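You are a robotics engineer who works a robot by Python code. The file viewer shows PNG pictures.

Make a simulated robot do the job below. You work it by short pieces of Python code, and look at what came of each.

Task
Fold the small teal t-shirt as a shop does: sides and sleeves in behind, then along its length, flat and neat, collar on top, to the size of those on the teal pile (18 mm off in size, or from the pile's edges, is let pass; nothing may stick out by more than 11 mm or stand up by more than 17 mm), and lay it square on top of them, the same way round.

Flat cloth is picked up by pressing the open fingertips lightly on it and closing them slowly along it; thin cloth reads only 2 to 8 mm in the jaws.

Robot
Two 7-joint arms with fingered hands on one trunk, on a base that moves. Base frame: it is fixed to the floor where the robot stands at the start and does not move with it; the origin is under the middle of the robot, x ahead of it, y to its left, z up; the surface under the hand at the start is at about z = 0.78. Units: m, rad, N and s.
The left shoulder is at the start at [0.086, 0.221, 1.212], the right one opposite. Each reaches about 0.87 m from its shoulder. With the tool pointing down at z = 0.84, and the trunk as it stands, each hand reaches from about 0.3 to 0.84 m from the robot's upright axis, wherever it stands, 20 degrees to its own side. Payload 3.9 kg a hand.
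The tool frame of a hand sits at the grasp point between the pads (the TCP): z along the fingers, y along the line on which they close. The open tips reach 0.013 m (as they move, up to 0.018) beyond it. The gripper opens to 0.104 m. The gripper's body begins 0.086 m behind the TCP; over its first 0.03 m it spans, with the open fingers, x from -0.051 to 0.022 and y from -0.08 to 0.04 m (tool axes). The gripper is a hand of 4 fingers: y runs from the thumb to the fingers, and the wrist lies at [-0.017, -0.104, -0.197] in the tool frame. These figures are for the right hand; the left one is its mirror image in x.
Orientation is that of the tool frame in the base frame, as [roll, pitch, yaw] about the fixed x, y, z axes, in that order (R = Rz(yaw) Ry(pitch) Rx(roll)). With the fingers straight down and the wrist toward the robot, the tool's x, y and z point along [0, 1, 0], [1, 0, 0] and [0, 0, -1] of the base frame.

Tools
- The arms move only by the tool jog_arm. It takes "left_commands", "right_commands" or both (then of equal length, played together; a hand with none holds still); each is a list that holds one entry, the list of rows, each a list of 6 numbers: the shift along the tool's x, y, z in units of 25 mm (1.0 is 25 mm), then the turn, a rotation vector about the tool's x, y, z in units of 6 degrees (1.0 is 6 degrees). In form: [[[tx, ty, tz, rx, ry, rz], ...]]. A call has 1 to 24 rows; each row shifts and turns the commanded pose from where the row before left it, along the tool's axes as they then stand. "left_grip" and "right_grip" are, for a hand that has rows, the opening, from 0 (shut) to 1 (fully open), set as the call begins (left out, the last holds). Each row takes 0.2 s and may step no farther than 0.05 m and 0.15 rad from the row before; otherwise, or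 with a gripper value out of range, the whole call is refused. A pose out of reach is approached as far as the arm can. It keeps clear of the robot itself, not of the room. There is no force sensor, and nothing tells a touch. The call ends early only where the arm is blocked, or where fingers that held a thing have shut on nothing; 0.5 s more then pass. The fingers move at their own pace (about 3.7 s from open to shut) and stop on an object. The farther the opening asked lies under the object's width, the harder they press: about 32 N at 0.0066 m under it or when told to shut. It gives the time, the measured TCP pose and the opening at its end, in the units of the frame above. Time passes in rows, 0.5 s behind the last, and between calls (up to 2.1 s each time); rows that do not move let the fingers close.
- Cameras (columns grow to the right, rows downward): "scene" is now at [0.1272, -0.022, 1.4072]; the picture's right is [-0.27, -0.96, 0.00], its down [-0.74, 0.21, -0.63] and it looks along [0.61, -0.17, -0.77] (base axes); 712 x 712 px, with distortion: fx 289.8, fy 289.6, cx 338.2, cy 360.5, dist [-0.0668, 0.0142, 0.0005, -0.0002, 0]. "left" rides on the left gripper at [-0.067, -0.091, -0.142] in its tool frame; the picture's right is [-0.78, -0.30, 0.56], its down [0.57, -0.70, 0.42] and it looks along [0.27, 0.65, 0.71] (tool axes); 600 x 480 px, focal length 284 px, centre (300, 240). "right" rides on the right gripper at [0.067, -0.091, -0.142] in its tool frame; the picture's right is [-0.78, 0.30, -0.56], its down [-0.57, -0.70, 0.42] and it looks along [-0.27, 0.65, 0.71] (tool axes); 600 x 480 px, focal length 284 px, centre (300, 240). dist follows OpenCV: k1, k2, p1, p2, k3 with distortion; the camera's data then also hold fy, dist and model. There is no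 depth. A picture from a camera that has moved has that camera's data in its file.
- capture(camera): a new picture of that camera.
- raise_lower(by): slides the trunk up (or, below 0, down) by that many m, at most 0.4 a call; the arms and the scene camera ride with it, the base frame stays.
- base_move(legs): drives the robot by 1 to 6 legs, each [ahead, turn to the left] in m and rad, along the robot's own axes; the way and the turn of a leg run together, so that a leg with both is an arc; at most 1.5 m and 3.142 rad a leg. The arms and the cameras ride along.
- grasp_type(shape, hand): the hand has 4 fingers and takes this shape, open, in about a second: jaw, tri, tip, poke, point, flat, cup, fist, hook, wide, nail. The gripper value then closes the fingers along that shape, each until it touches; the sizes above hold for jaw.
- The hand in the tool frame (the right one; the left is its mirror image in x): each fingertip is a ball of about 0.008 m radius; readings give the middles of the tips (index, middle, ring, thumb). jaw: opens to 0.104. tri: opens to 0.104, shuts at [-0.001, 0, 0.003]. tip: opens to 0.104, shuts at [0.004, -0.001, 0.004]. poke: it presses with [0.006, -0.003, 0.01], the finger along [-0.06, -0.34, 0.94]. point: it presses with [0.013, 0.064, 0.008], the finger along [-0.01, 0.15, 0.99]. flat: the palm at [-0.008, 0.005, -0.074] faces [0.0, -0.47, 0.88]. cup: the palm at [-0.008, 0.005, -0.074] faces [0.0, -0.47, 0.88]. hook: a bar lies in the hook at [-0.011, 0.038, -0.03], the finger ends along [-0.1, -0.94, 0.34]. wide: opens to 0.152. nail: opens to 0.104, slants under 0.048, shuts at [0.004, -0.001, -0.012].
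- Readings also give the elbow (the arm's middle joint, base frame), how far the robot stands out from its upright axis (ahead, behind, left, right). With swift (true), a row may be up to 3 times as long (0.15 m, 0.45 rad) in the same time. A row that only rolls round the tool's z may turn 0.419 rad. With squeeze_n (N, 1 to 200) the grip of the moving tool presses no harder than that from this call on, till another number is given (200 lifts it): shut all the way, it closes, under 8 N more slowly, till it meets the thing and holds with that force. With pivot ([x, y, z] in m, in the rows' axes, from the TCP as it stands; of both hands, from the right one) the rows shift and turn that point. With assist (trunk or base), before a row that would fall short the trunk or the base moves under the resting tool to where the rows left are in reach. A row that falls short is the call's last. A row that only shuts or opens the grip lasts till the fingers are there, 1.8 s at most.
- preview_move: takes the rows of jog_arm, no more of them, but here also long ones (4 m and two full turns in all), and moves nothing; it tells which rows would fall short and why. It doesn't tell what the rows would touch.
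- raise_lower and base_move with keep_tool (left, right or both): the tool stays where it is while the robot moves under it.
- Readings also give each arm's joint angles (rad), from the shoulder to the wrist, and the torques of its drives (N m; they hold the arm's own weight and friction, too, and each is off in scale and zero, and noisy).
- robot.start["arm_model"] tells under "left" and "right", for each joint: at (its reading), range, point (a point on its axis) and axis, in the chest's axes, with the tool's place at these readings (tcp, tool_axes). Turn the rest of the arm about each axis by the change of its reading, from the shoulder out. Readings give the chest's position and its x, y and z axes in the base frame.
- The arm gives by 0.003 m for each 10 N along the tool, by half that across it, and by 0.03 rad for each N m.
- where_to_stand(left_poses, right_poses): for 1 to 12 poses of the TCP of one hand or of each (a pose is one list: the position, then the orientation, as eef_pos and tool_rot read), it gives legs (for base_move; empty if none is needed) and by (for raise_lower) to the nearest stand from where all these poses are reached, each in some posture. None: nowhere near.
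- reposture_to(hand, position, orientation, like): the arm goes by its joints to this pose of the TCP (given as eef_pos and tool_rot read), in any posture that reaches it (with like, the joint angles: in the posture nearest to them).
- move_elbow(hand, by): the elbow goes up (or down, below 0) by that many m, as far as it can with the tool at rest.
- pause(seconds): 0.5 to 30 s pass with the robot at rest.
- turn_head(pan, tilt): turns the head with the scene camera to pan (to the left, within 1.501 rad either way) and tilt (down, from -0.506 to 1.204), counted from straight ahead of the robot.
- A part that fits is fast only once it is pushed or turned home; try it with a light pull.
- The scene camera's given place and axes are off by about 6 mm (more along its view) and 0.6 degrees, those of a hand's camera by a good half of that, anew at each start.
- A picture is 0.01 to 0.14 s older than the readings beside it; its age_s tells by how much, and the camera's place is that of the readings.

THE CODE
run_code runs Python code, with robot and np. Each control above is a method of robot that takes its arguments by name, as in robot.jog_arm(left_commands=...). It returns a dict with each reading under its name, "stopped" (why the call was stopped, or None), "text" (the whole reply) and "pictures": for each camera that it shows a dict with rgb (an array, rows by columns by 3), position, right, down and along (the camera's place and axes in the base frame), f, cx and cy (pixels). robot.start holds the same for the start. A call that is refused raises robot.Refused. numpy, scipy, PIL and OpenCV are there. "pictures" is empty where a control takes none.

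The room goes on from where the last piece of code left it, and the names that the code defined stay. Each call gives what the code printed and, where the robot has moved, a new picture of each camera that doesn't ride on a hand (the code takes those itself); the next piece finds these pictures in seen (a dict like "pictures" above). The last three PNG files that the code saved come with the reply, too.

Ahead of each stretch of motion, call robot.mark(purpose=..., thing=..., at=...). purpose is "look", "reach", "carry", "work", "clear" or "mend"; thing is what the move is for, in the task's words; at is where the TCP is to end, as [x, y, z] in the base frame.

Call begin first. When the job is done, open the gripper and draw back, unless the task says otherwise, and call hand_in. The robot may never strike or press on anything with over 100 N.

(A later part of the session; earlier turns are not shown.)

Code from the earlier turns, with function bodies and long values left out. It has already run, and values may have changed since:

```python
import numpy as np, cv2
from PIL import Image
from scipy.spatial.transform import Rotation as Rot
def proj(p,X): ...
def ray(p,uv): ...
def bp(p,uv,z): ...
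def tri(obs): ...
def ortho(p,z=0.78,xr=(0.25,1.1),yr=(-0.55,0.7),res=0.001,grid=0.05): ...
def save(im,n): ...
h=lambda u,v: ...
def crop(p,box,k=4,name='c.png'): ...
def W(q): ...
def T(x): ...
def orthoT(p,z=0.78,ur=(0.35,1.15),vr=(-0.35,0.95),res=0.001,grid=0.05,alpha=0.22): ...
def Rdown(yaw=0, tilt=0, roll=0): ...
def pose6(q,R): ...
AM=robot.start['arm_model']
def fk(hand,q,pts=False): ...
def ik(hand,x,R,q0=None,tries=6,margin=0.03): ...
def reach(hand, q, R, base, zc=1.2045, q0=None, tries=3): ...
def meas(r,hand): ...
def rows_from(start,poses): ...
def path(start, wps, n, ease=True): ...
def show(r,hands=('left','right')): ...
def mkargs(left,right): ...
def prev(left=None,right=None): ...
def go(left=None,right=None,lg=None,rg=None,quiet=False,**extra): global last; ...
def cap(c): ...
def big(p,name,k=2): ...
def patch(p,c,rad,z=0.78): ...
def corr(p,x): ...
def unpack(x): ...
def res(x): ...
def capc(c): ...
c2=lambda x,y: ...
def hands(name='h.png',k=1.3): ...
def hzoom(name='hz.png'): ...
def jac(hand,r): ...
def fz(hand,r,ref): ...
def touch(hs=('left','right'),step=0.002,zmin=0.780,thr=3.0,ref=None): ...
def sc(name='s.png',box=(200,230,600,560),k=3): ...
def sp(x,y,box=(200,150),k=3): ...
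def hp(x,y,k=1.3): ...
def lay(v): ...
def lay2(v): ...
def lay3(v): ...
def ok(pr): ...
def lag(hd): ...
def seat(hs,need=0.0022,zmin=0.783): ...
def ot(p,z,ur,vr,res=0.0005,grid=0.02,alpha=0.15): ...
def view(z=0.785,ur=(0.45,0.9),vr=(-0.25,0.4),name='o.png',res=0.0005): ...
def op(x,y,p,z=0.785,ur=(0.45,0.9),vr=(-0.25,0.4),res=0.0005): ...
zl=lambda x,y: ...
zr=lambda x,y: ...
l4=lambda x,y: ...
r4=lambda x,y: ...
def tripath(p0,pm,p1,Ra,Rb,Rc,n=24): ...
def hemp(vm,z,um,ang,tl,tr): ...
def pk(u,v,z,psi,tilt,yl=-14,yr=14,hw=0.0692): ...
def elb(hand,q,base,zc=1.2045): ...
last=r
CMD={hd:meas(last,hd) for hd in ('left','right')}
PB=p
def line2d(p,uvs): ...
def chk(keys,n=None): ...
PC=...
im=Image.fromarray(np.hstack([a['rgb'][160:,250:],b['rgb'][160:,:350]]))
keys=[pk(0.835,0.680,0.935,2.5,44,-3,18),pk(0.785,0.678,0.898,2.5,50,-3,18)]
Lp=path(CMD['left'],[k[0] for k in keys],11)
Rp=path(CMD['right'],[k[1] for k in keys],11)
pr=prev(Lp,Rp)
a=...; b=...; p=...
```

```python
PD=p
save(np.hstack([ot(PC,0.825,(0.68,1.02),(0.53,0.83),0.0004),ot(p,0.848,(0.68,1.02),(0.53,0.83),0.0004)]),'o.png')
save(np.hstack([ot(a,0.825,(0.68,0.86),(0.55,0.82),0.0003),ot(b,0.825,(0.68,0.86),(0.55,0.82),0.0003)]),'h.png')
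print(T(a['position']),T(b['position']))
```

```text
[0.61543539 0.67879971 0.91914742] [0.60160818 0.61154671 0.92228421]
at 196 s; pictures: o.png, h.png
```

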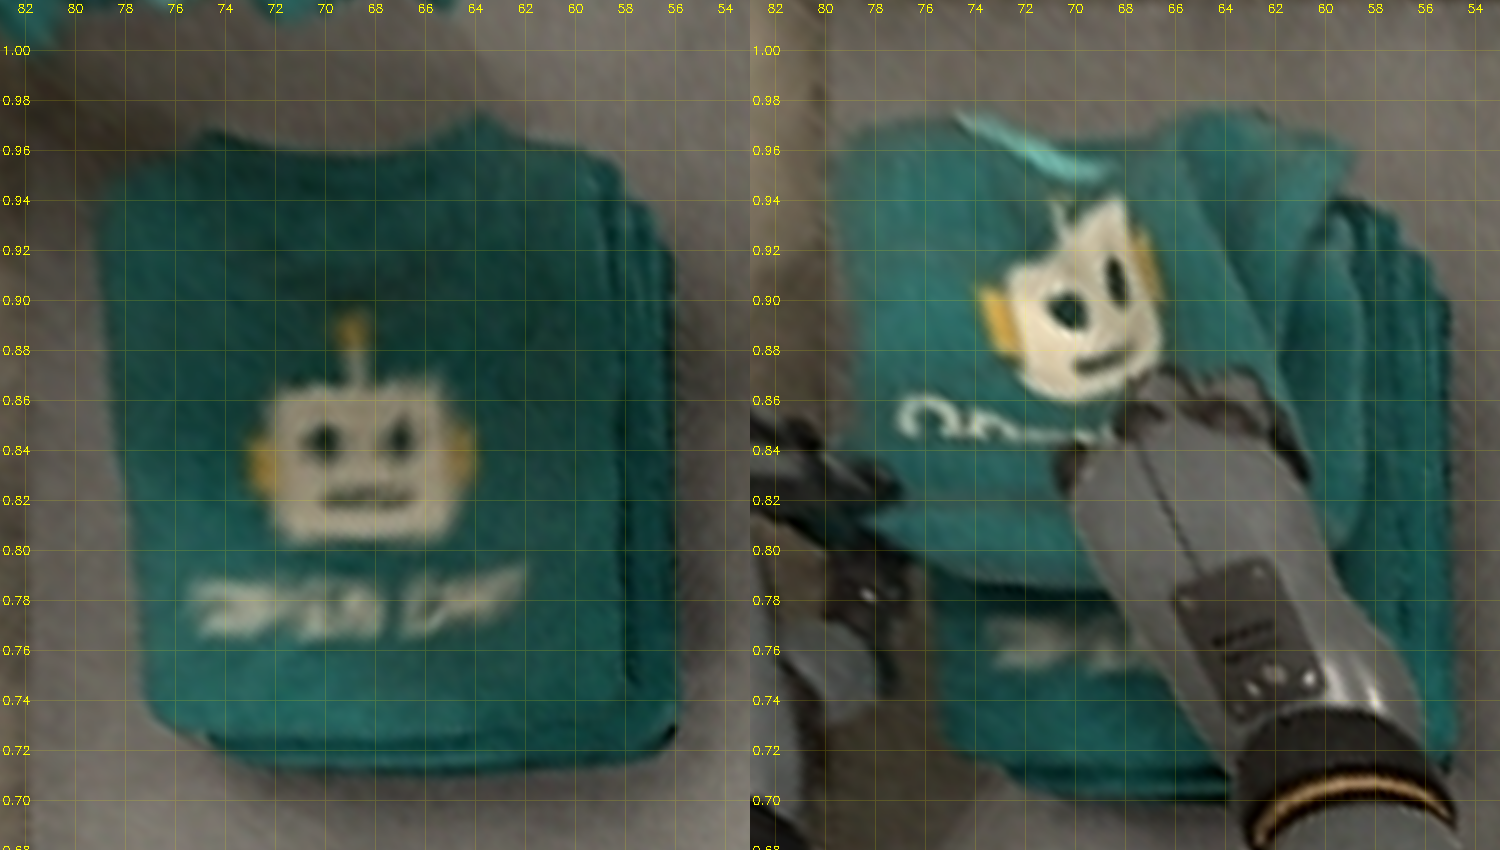

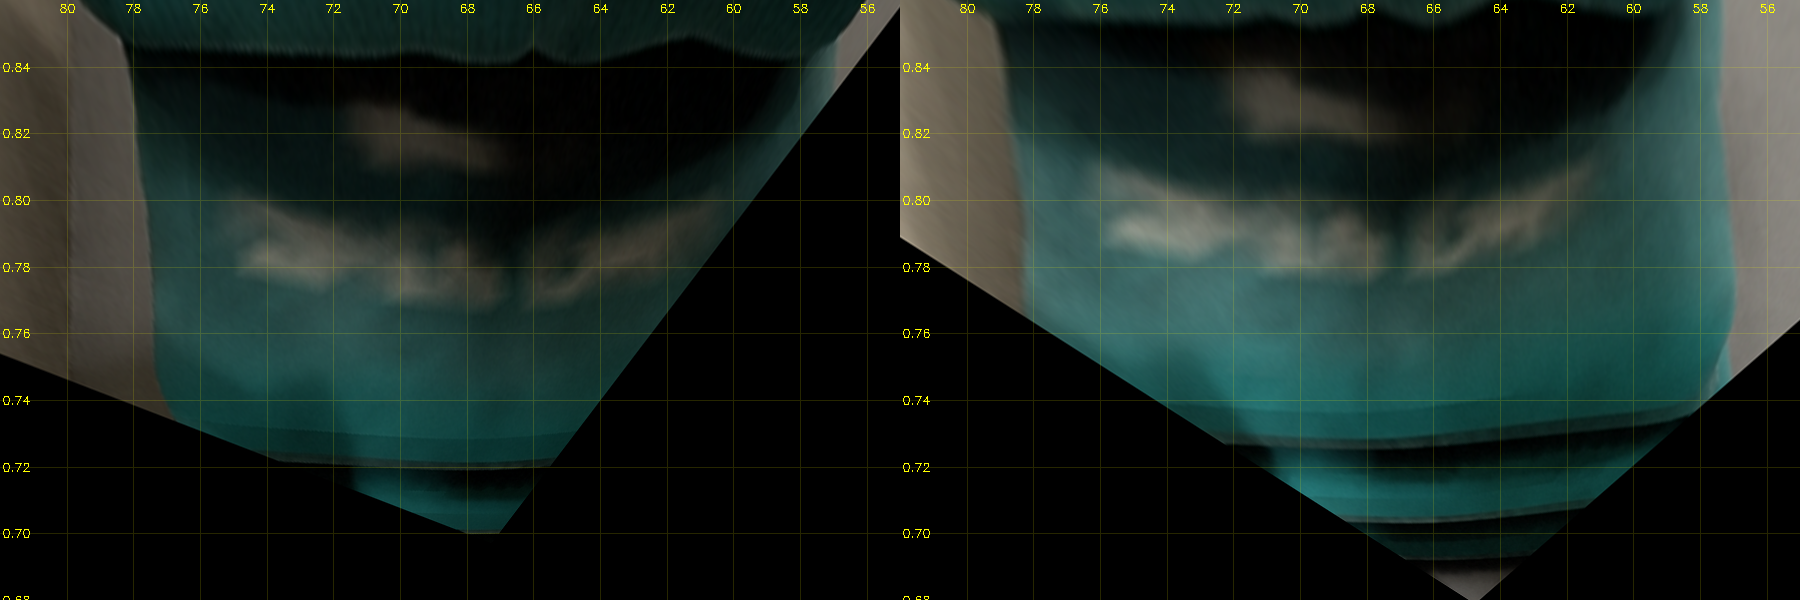

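```python
def uz(cam,uv):
    d=T(ray(cam,[uv])[0]); o=T(cam['position']); return o,d
o1,d1=uz(a,(480/1.3,322/1.3)); o2=T(p['position']); d2=np.array([0.817,0.72,0.848])-o2
A=np.array([[d1[0],-d2[0]],[d1[2],-d2[2]]]); t=np.linalg.solve(A,[o2[0]-o1[0],o2[2]-o1[2]]); print(o1+t[0]*d1,o2+t[1]*d2)
im=Image.fromarray(np.hstack([a['rgb'][60:400,260:],b['rgb'][100:440,:340]])); im.resize((1700,850),Image.BICUBIC).save('h.png')
```

```text
[0.7828151  0.69174888 0.89767524] [0.7828151  0.68257543 0.89767524]
at 196 s; pictures: h.png
```

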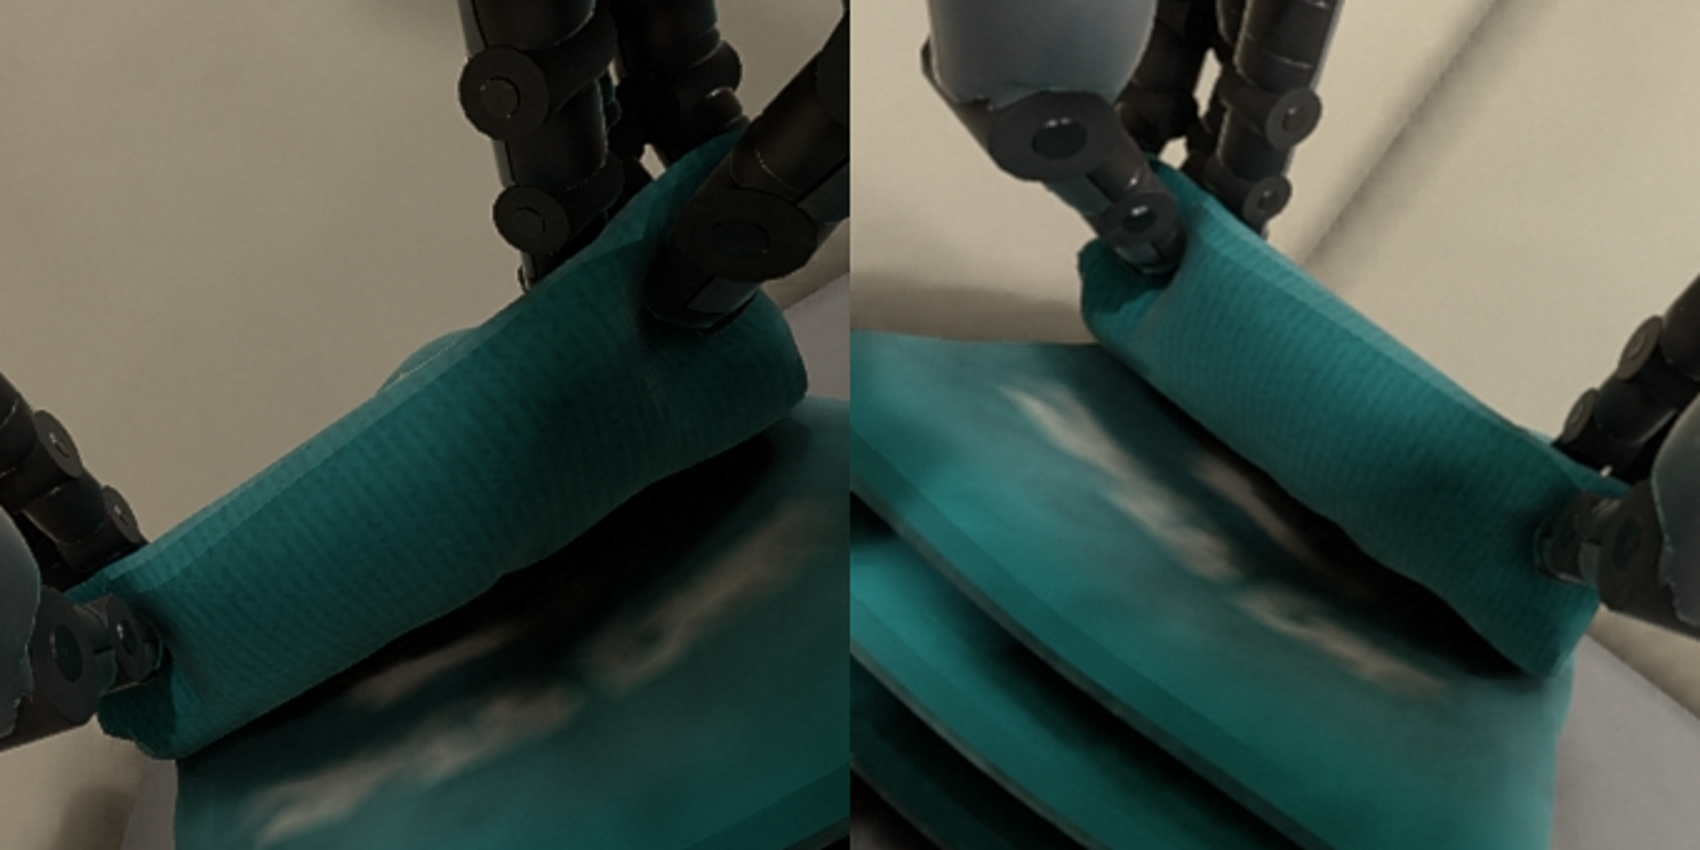

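```python
def chestframe(r):
    return T(r['chest position']), np.array([T(x) for x in r['chest axes']]).T
def armgeo(hand,q,r):
    c,Rc=chestframe(r); m=AM[hand]; R=np.eye(3); t=np.zeros(3); P=[];Ax=[]
    for i in range(7):
        a_=np.array(m['axis'][i]); p0=np.array(m['point'][i]); P.append(c+Rc@(R@p0+t)); Ax.append(Rc@R@a_)
        Ri=Rot.from_rotvec(a_/np.linalg.norm(a_)*(q[i]-m['at'][i])).as_matrix(); t=R@(p0-Ri@p0)+t; R=R@Ri
    return np.array(P),np.array(Ax)
def draw(pic,qs,name,box,k):
    im=np.array(Image.fromarray(pic['rgb']).crop(box).resize(((box[2]-box[0])*k,(box[3]-box[1])*k),Image.BICUBIC))
    f=lambda X: tuple(int(v) for v in (proj(pic,W(X))+0.5-box[:2])*k)
    for hd,q in qs.items():
        P,Ax=armgeo(hd,q,last); print(hd,np.round(P[3:],3).tolist(),np.round(Ax[4:],2).tolist())
        for i in (3,4,5): cv2.line(im,f(P[i]),f(P[i+1]),(255,0,0),1)
        for s in np.arange(-0.12,0.121,0.02):
            cv2.circle(im,f(P[5]+Ax[5]*s),4 if abs(s)<1e-6 else 2,(255,255,0),-1); cv2.putText(im,str(int(round(s*100))),f(P[5]+Ax[5]*s),0,0.45,(0,255,0),1)
    save(im,name)
draw(PB,{'left':[0.6,0.958,-0.426,2.276,0.597,-1.335,0.803],'right':[0.934,0.572,-0.805,2.093,0.323,-1.557,1.031]},'c.png',(200,150,600,400),4)
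draw(PD,{hd:last[hd+'_joint angles'] for hd in ('left','right')},'s.png',(180,270,500,500),5)
```

```text
left [[0.281, 0.692, 1.086], [0.384, 0.671, 1.127], [0.574, 0.623, 1.266], [0.616, 0.642, 1.236]] [[-0.8, 0.42, -0.44], [-0.08, -0.79, -0.6], [-0.77, -0.34, 0.55]]
right [[0.804, 0.141, 1.084], [0.777, 0.244, 1.121], [0.715, 0.427, 1.263], [0.745, 0.461, 1.233]] [[-0.45, 0.79, 0.42], [0.7, 0.02, 0.72], [0.55, 0.63, -0.55]]
left [[0.247, 0.615, 0.988], [0.347, 0.668, 0.977], [0.564, 0.765, 0.945], [0.619, 0.764, 0.942]] [[-0.95, -0.3, -0.1], [0.04, -0.43, 0.9], [-1.0, 0.01, 0.05]]
right [[0.712, 0.2, 1.005], [0.689, 0.298, 0.954], [0.589, 0.516, 0.945], [0.641, 0.535, 0.942]] [[-0.42, 0.86, -0.29], [-0.05, 0.29, 0.95], [0.93, 0.35, -0.06]]
at 196 s; pictures: c.png, s.png
```

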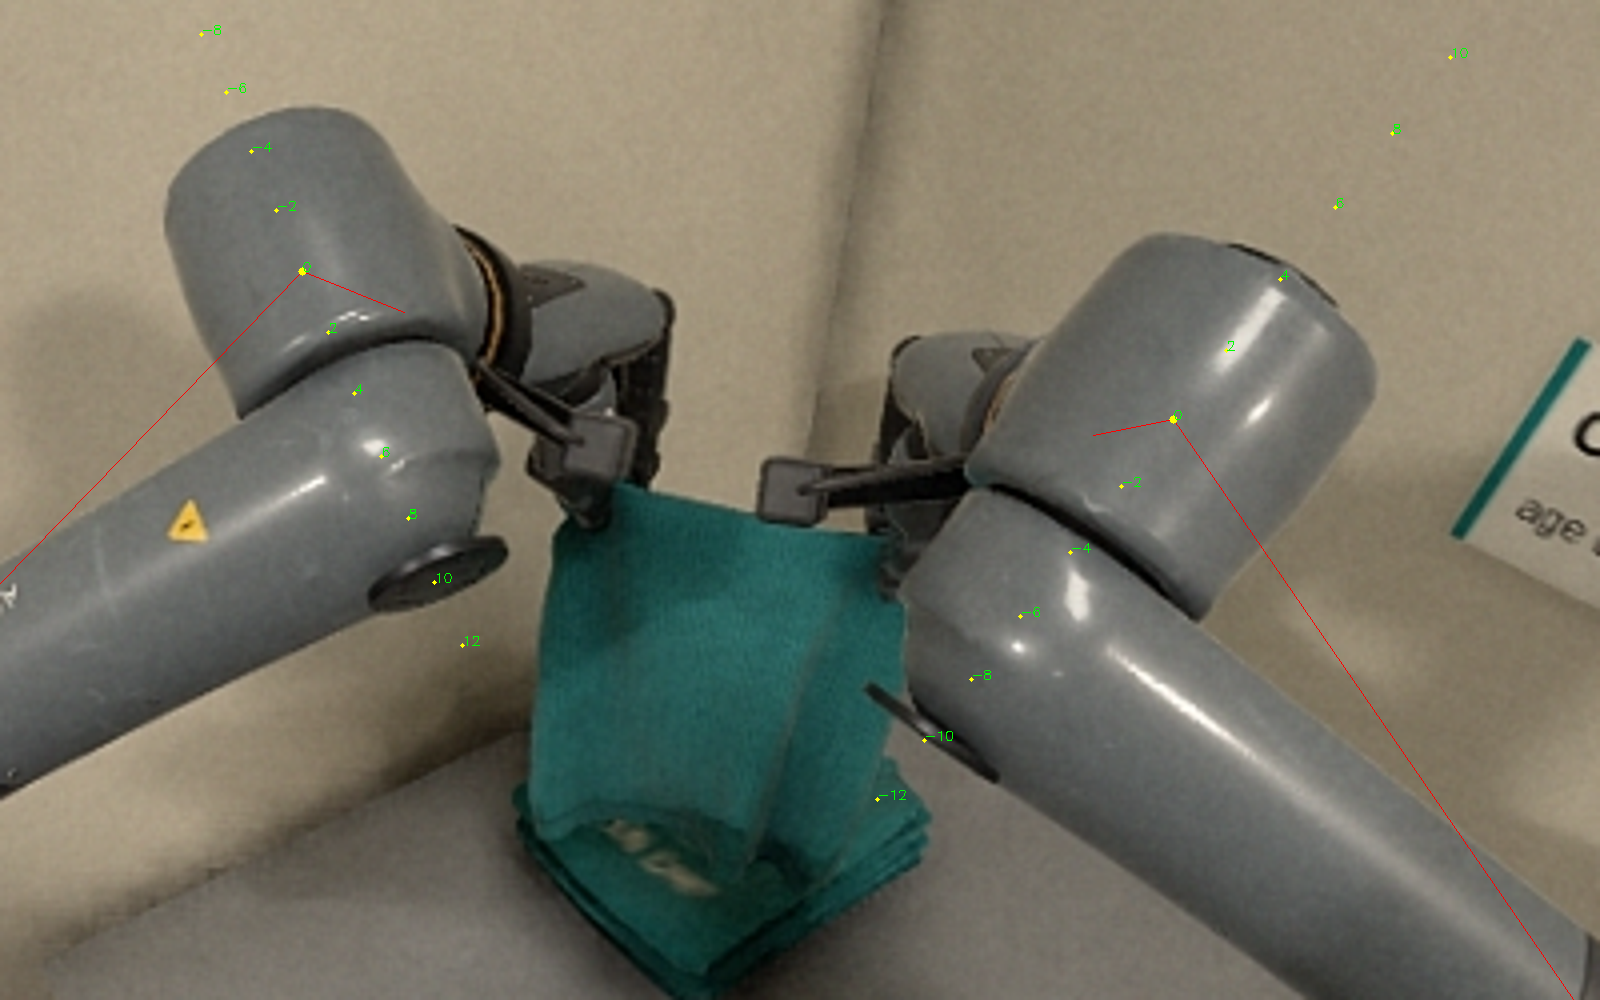

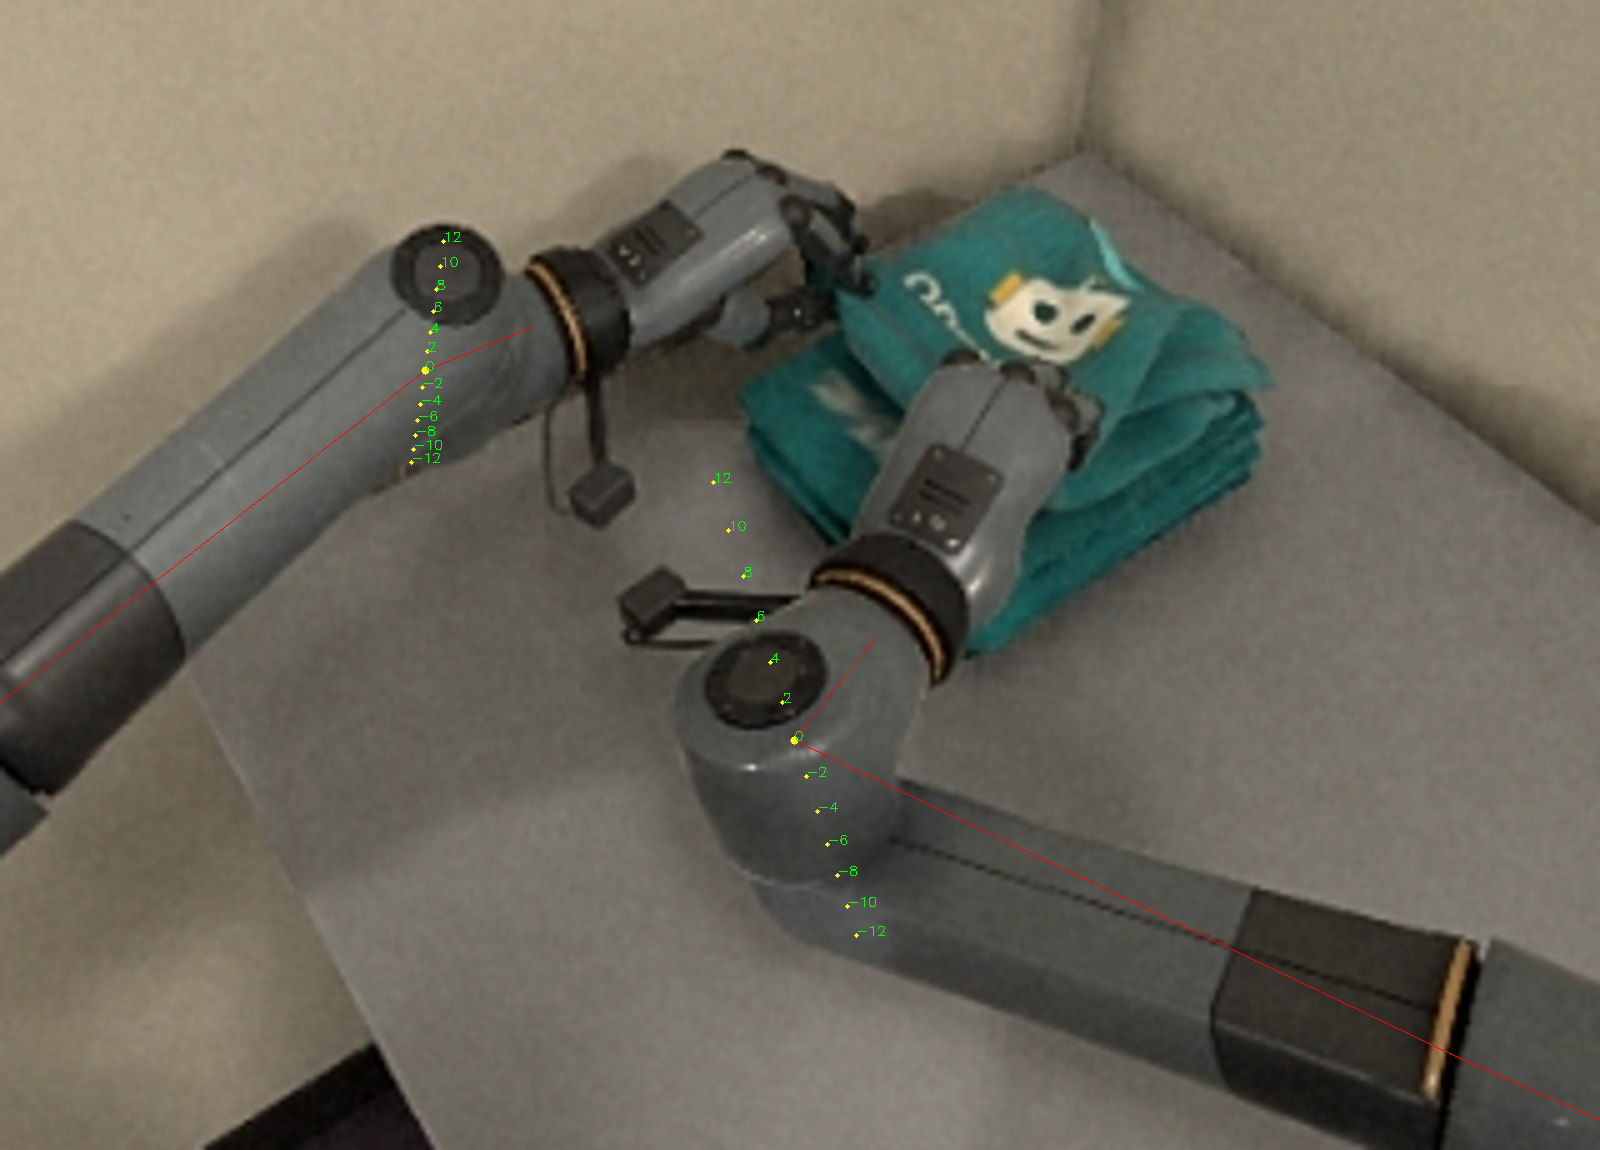

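```python
keys=[pk(0.76,0.677,0.880,2.5,49,-3,18),pk(0.742,0.677,0.866,2.5,48,-3,18)]
Lp=path(CMD['left'],[k[0] for k in keys],7); Rp=path(CMD['right'],[k[1] for k in keys],7)
pr=prev(Lp,Rp)
if ok(pr):
    go(Lp,Rp)
    p=capc('scene'); crop(p,(280,270,470,440),7,'s.png')
    a,b=hands('h.png')
    save(np.hstack([ot(PC,0.825,(0.68,1.02),(0.53,0.83),0.0004),ot(p,0.845,(0.68,1.02),(0.53,0.83),0.0004)]),'o.png')
    P,Ax=armgeo('right',last['right_joint angles'],last); print(P[5]-0.1*Ax[5])
```

```text
every row is in reach
left fingertips at the last pose, as now bent (base frame): [[0.964, 0.411, 0.867], [0.974, 0.426, 0.867], [0.972, 0.446, 0.867], [0.954, 0.424, 0.854]]
right fingertips at the last pose, as now bent (base frame): [[0.923, 0.296, 0.867], [0.923, 0.278, 0.866], [0.917, 0.259, 0.868], [0.908, 0.289, 0.853]]
t 197.4 stopped None chest z 1.2044
left pos [0.7381 0.7443 0.8675] err mm [-0.9 -1.9  1.5] rot err [-0.001 -0.002  0.001] w 0.0
   tips [[-0.0068, 0.0032, 0.0037], [0.0106, 0.0067, 0.0066], [0.0291, -0.0003, 0.0002], [0.0016, -0.0146, 0.0015]]
   q [0.105, 0.672, -0.202, 1.688, 1.885, -0.414, -1.206] tq [9.75, 7.81, 5.64, 5.34, 0.29, 0.36, -0.08] elbow [0.216 0.597 0.979]
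right pos [0.7448 0.6068 0.8675] err mm [-0.2 -1.1  1.5] rot err [-0.004 -0.004 -0.002] w 0.0
   tips [[0.0075, 0.0039, 0.0056], [-0.0114, 0.0039, 0.0059], [-0.03, 0.0016, 0.0011], [-0.0007, -0.0163, 0.0027]]
   q [0.754, 0.089, -1.497, 1.255, -0.667, -1.689, 1.906] tq [12.14, -3.03, 5.34, 6.12, -0.93, -0.54, 0.02] elbow [0.688 0.209 0.992]
[0.55224178 0.48188674 0.82667867]
at 198 s; pictures: scene, s.png, h.png, o.png
```

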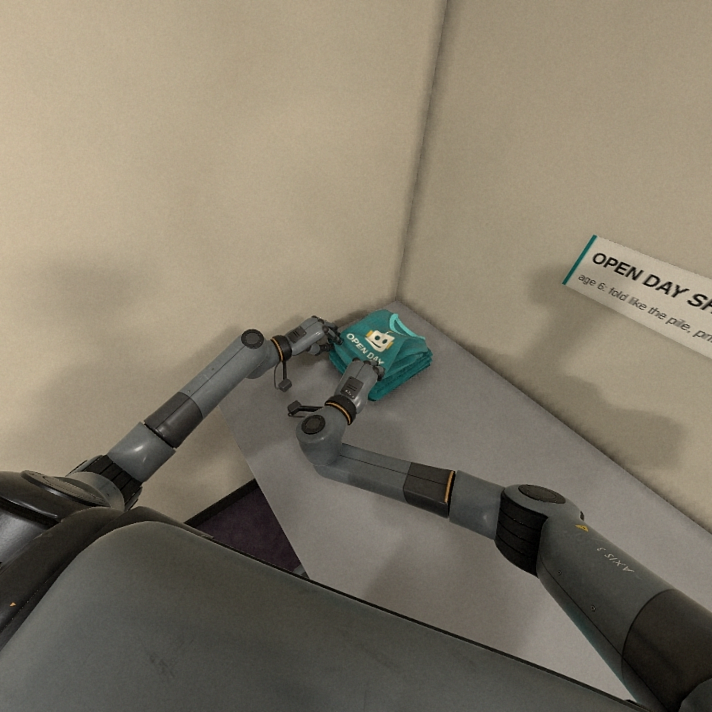

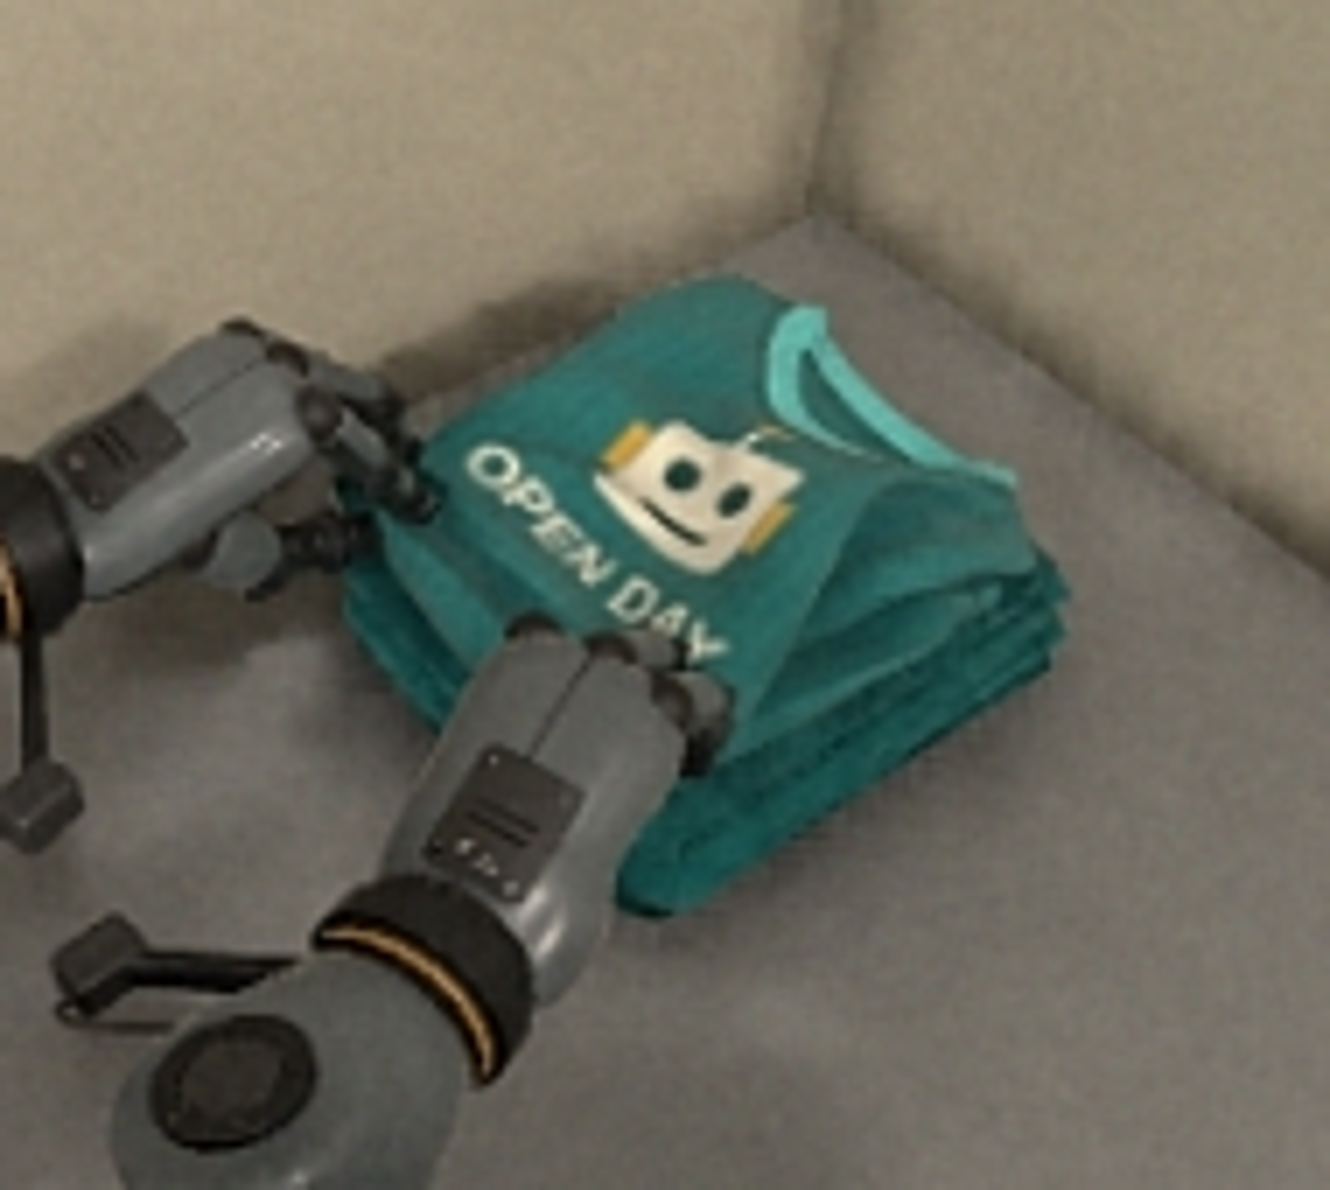

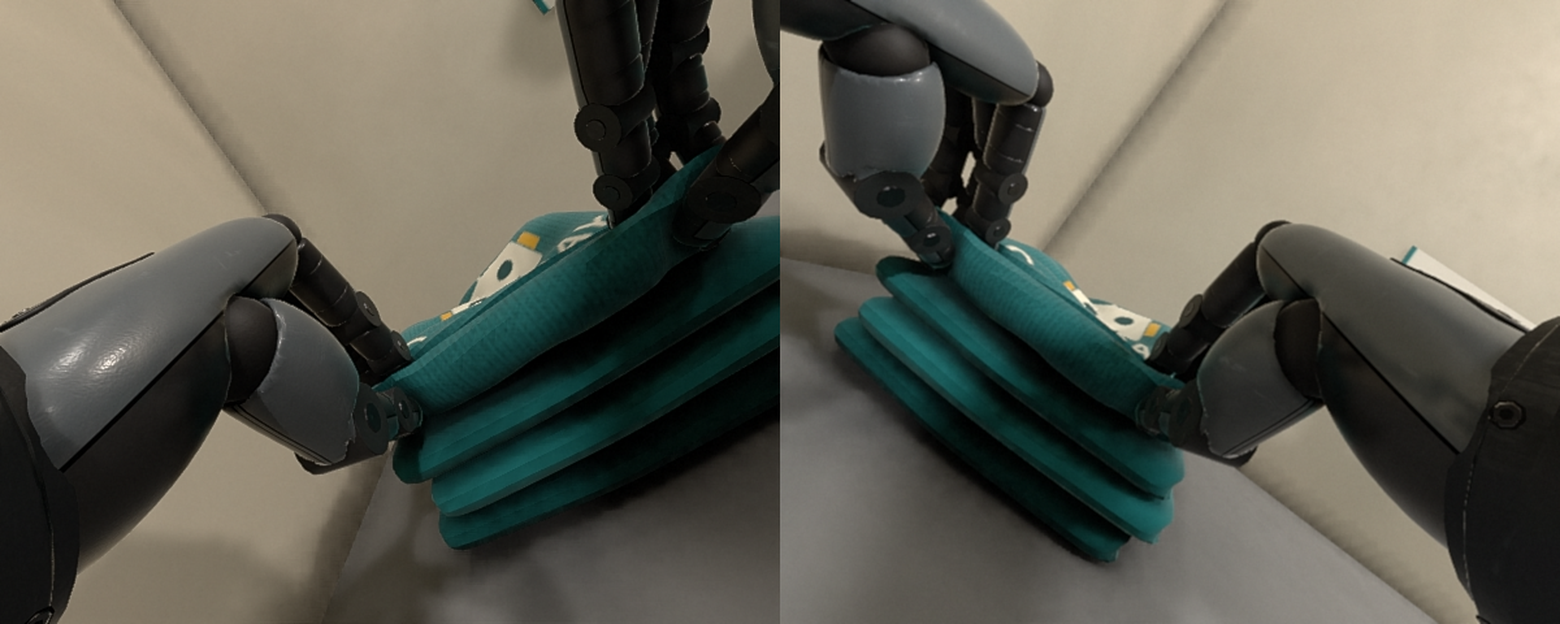

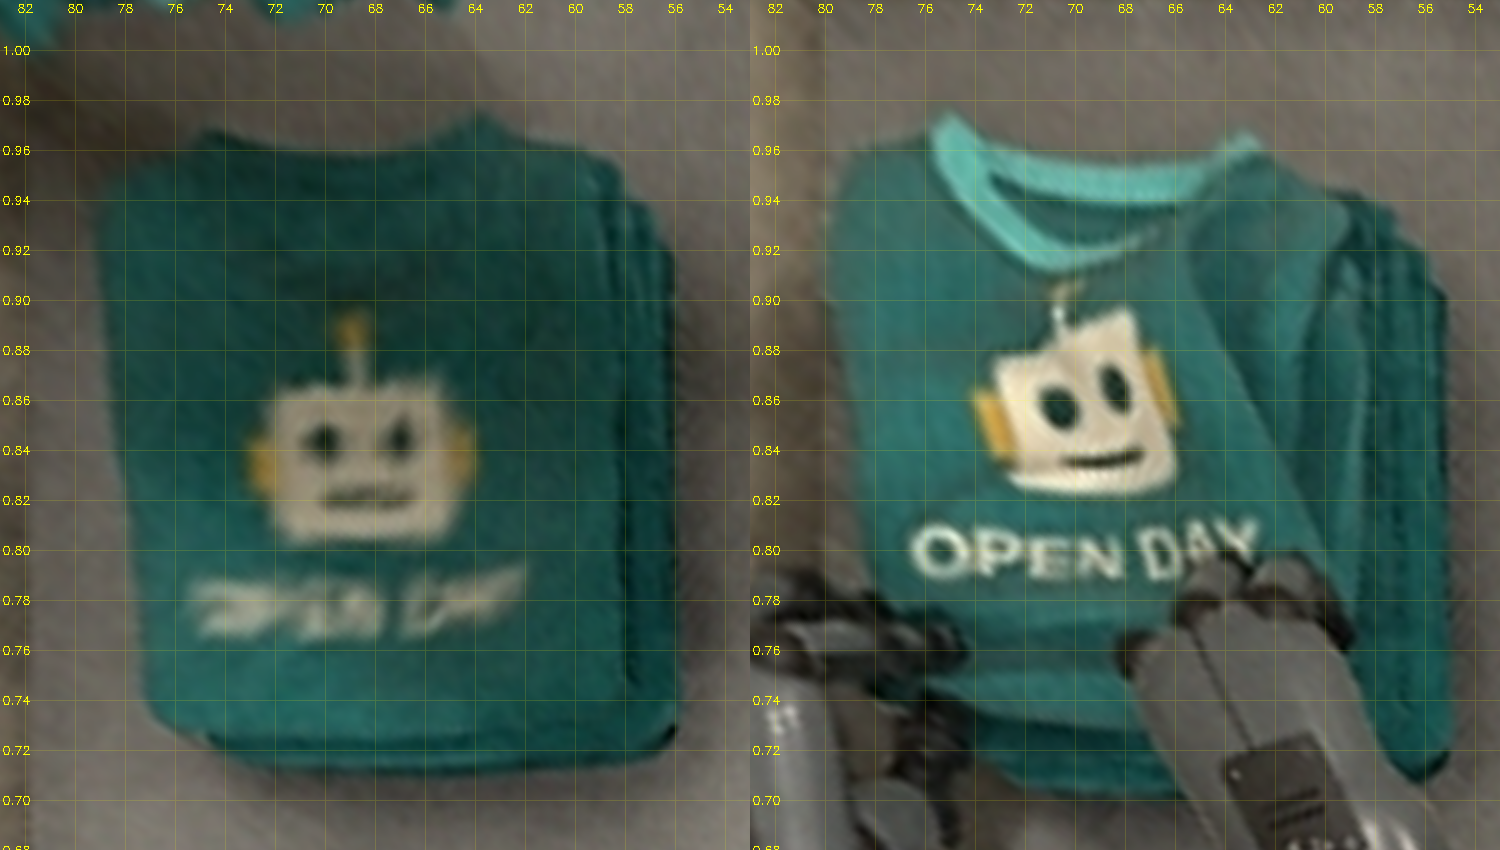

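```python
keys=[pk(0.715,0.677,0.868,2.5,48,-3,18),pk(0.69,0.677,0.88,2.5,46,-3,18),pk(0.675,0.677,0.915,2.5,36,-3,18,hw=0.075)]
Lp=[CMD['left']]*4+path(CMD['left'],[k[0] for k in keys],10); Rp=[CMD['right']]*4+path(CMD['right'],[k[1] for k in keys],10)
pr=prev(Lp,Rp)
if ok(pr):
    robot.mark(purpose='clear',thing='small teal t-shirt',at=list(W([0.675,0.677,0.915])))
    go(Lp,Rp,lg=0.22,rg=0.22)
    p=capc('scene'); crop(p,(300,290,460,420),9,'s.png')
    a,b=hands('h.png')
    save(np.hstack([ot(PC,0.825,(0.68,1.02),(0.53,0.83),0.0004),ot(p,0.842,(0.68,1.02),(0.53,0.83),0.0004)]),'o.png')
```

```text
every row is in reach
left fingertips at the last pose, as now bent (base frame): [[0.903, 0.441, 0.915], [0.913, 0.456, 0.914], [0.912, 0.476, 0.916], [0.891, 0.456, 0.905]]
right fingertips at the last pose, as now bent (base frame): [[0.858, 0.315, 0.914], [0.858, 0.297, 0.913], [0.853, 0.278, 0.916], [0.841, 0.308, 0.904]]
t 201.9 stopped None chest z 1.2049
left pos [0.6701 0.7505 0.9156] err mm [-1.7 -1.4  0.6] rot err [-0.003 -0.001 -0.   ] w 0.023
   tips [[-0.0092, 0.0194, 0.0036], [0.0112, 0.0191, 0.0041], [0.0306, 0.0204, -0.0001], [0.0001, -0.0203, 0.0029]]
   q [0.079, 1.246, -0.407, 2.002, 1.637, -0.173, -0.518] tq [9.56, 10.38, 8.41, 2.89, -0.21, 0.89, -0.05] elbow [0.146 0.663 1.104]
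right pos [0.6774 0.6019 0.9158] err mm [-0.8 -0.1  0.8] rot err [-0.002 -0.004  0.005] w 0.0231
   tips [[0.0086, 0.0189, 0.0042], [-0.0115, 0.0191, 0.0041], [-0.031, 0.02, -0.0002], [-0.0003, -0.0206, 0.0028]]
   q [0.726, 0.021, -1.395, 1.496, -0.562, -1.829, 1.684] tq [12.4, -4.32, 5.88, 6.36, -1.1, -0.22, 0.06] elbow [0.67  0.218 0.989]
at 202 s; pictures: scene, s.png, h.png, o.png
```

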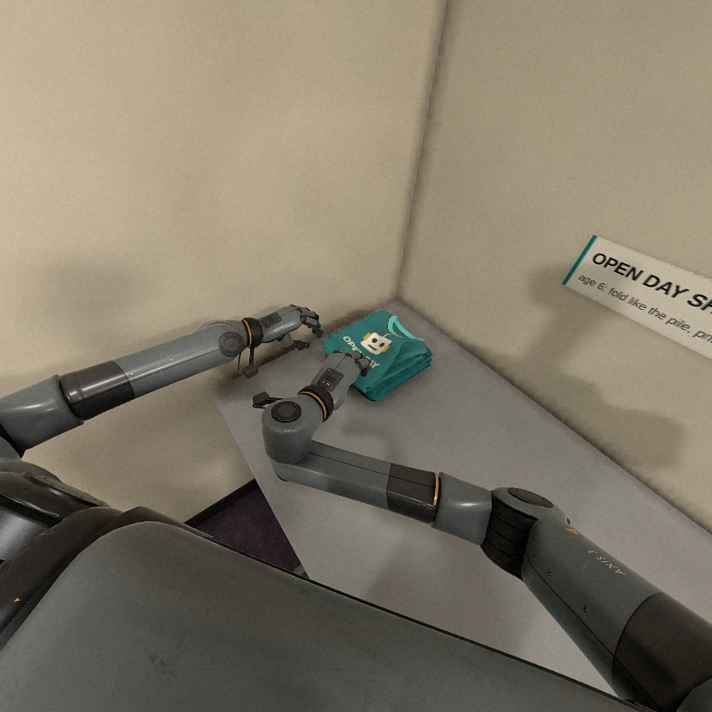

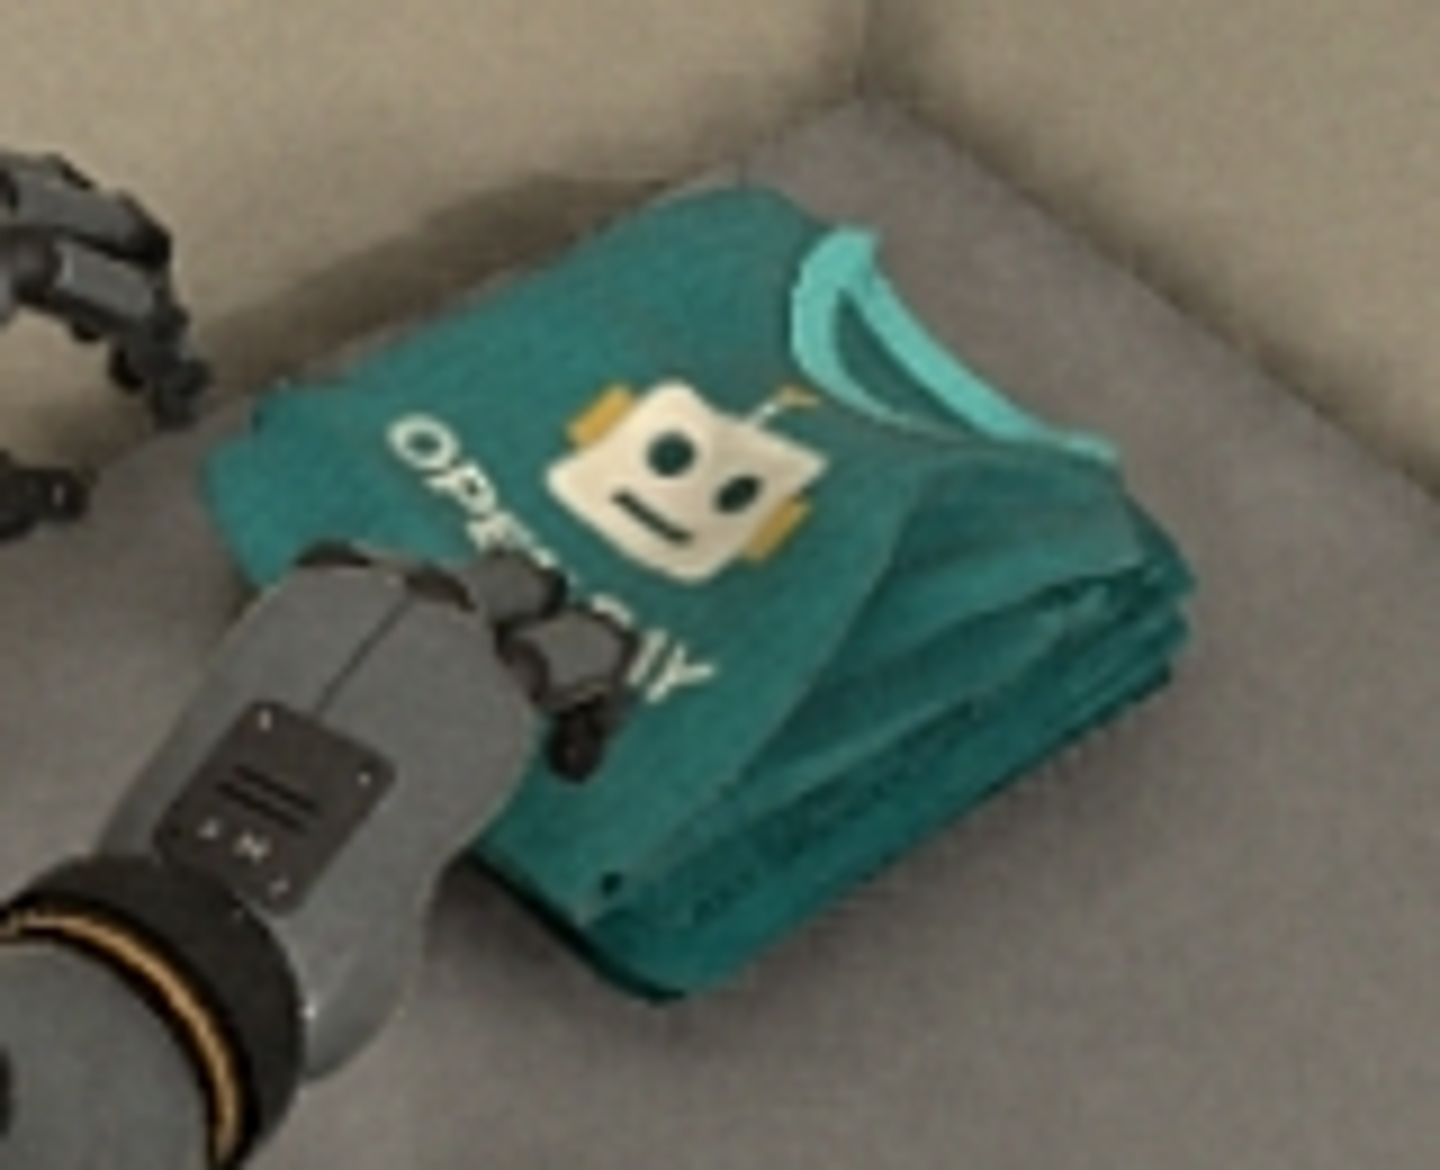

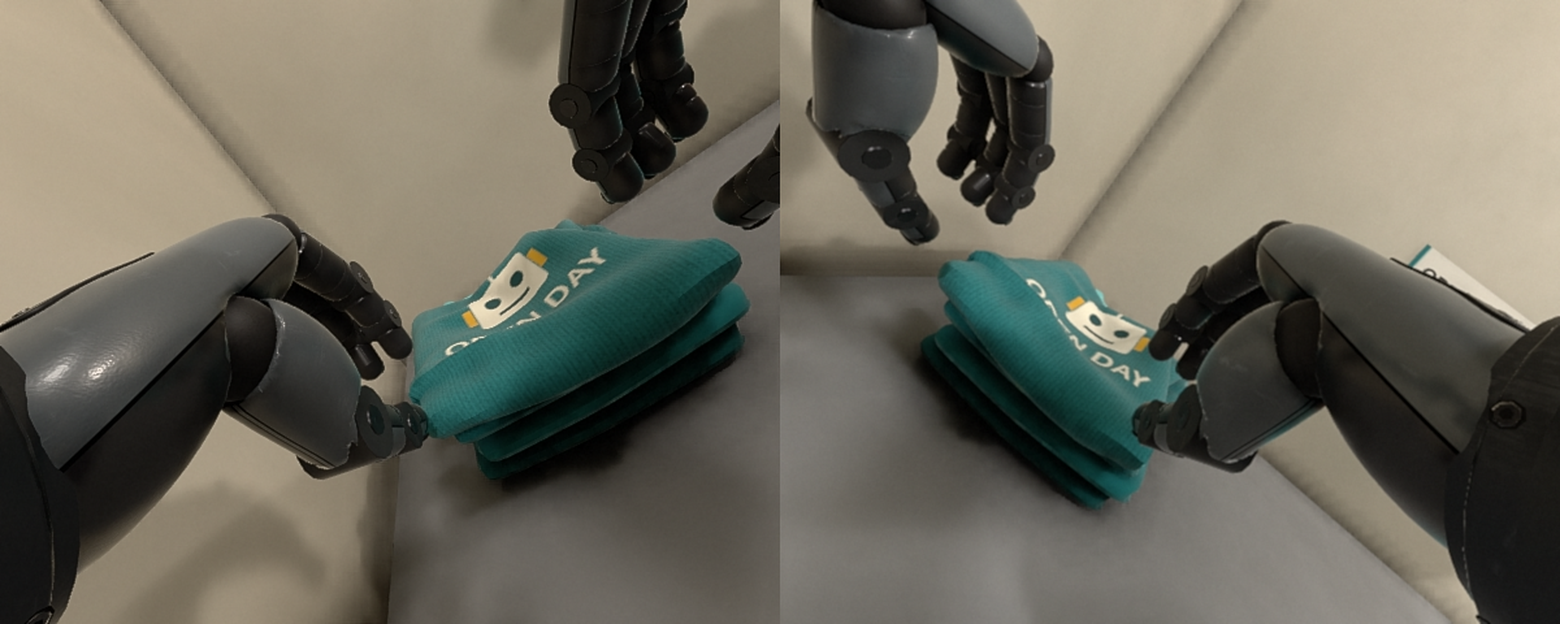

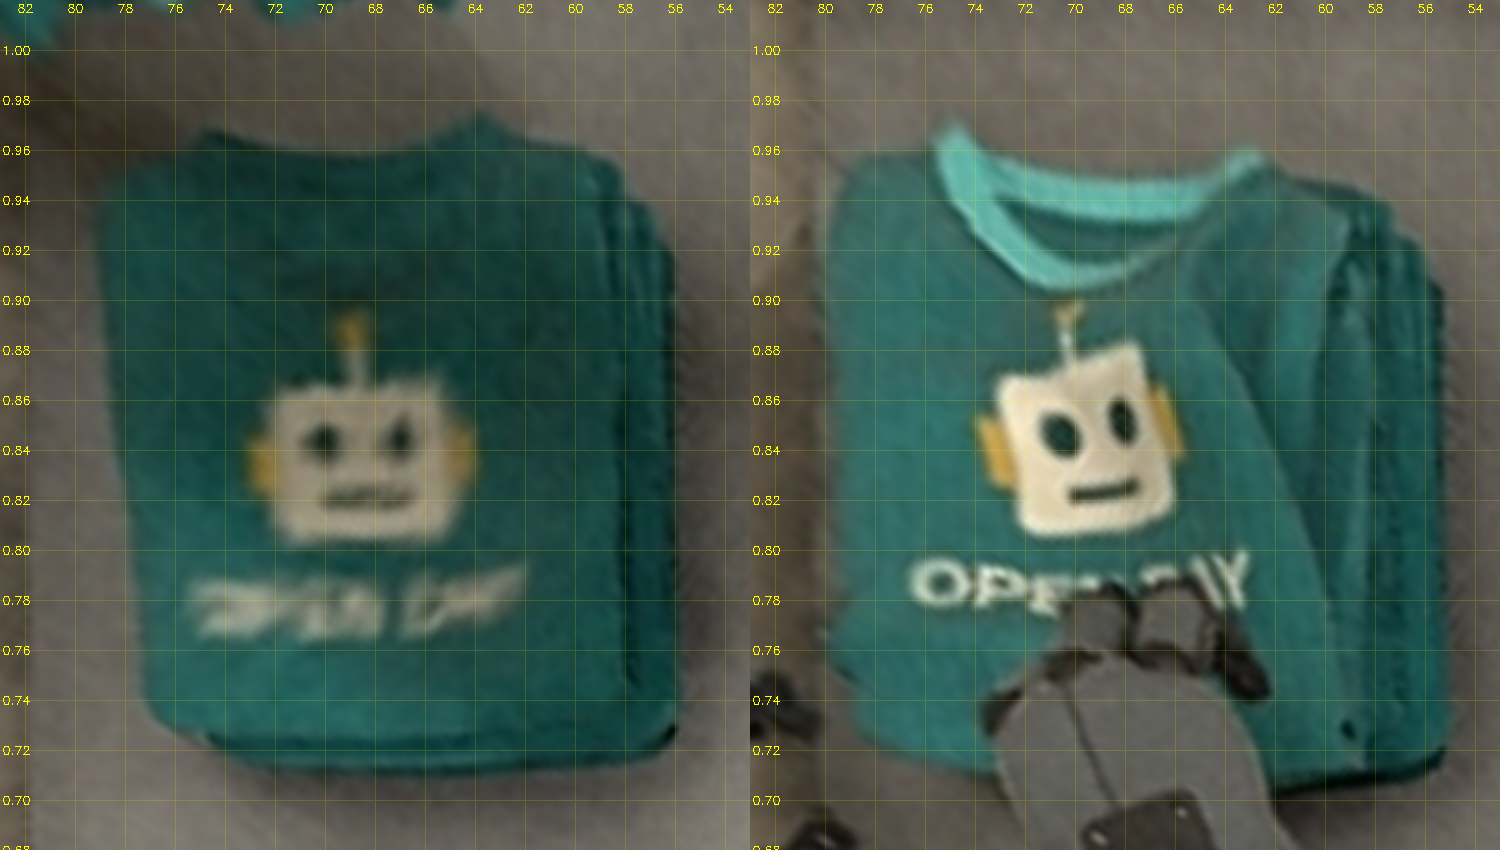

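```python
def virt(pic,target,f=900,size=(900,600)):
    # upright virtual view from the same camera centre, looking at target (table frame)
    o=pic['position']; al=W(target)-o; al/=np.linalg.norm(al); rt=np.cross(al,[0,0,1.]); rt/=np.linalg.norm(rt); dn=np.cross(al,rt)
    xs,ys=np.meshgrid(np.arange(size[0]),np.arange(size[1]))
    D=al+((xs-size[0]/2)/f)[...,None]*rt+((ys-size[1]/2)/f)[...,None]*dn
    uv=np.nan_to_num(proj(pic,o+D),nan=-1).astype(np.float32)
    im=cv2.remap(pic['rgb'],uv[...,0],uv[...,1],cv2.INTER_CUBIC)
    return dict(rgb=im,position=o,right=rt,down=dn,along=al,f=f,cx=size[0]/2,cy=size[1]/2)
def gam(im,g=0.75): return (255*(im/255.)**g).astype(np.uint8)
va=virt(a,(0.78,0.68,0.84),800,(900,600)); vb=virt(b,(0.78,0.68,0.84),800,(900,600)); vs=virt(p,(0.84,0.68,0.84),2400,(900,900))
save(gam(np.hstack([va['rgb'],vb['rgb']])),'h.png'); save(gam(vs['rgb']),'s.png')
print(T(a['position']),T(b['position']))
```

```text
[0.5139638  0.68341903 0.97576461] [0.50114784 0.60825325 0.97872881]
at 202 s; pictures: h.png, s.png
```

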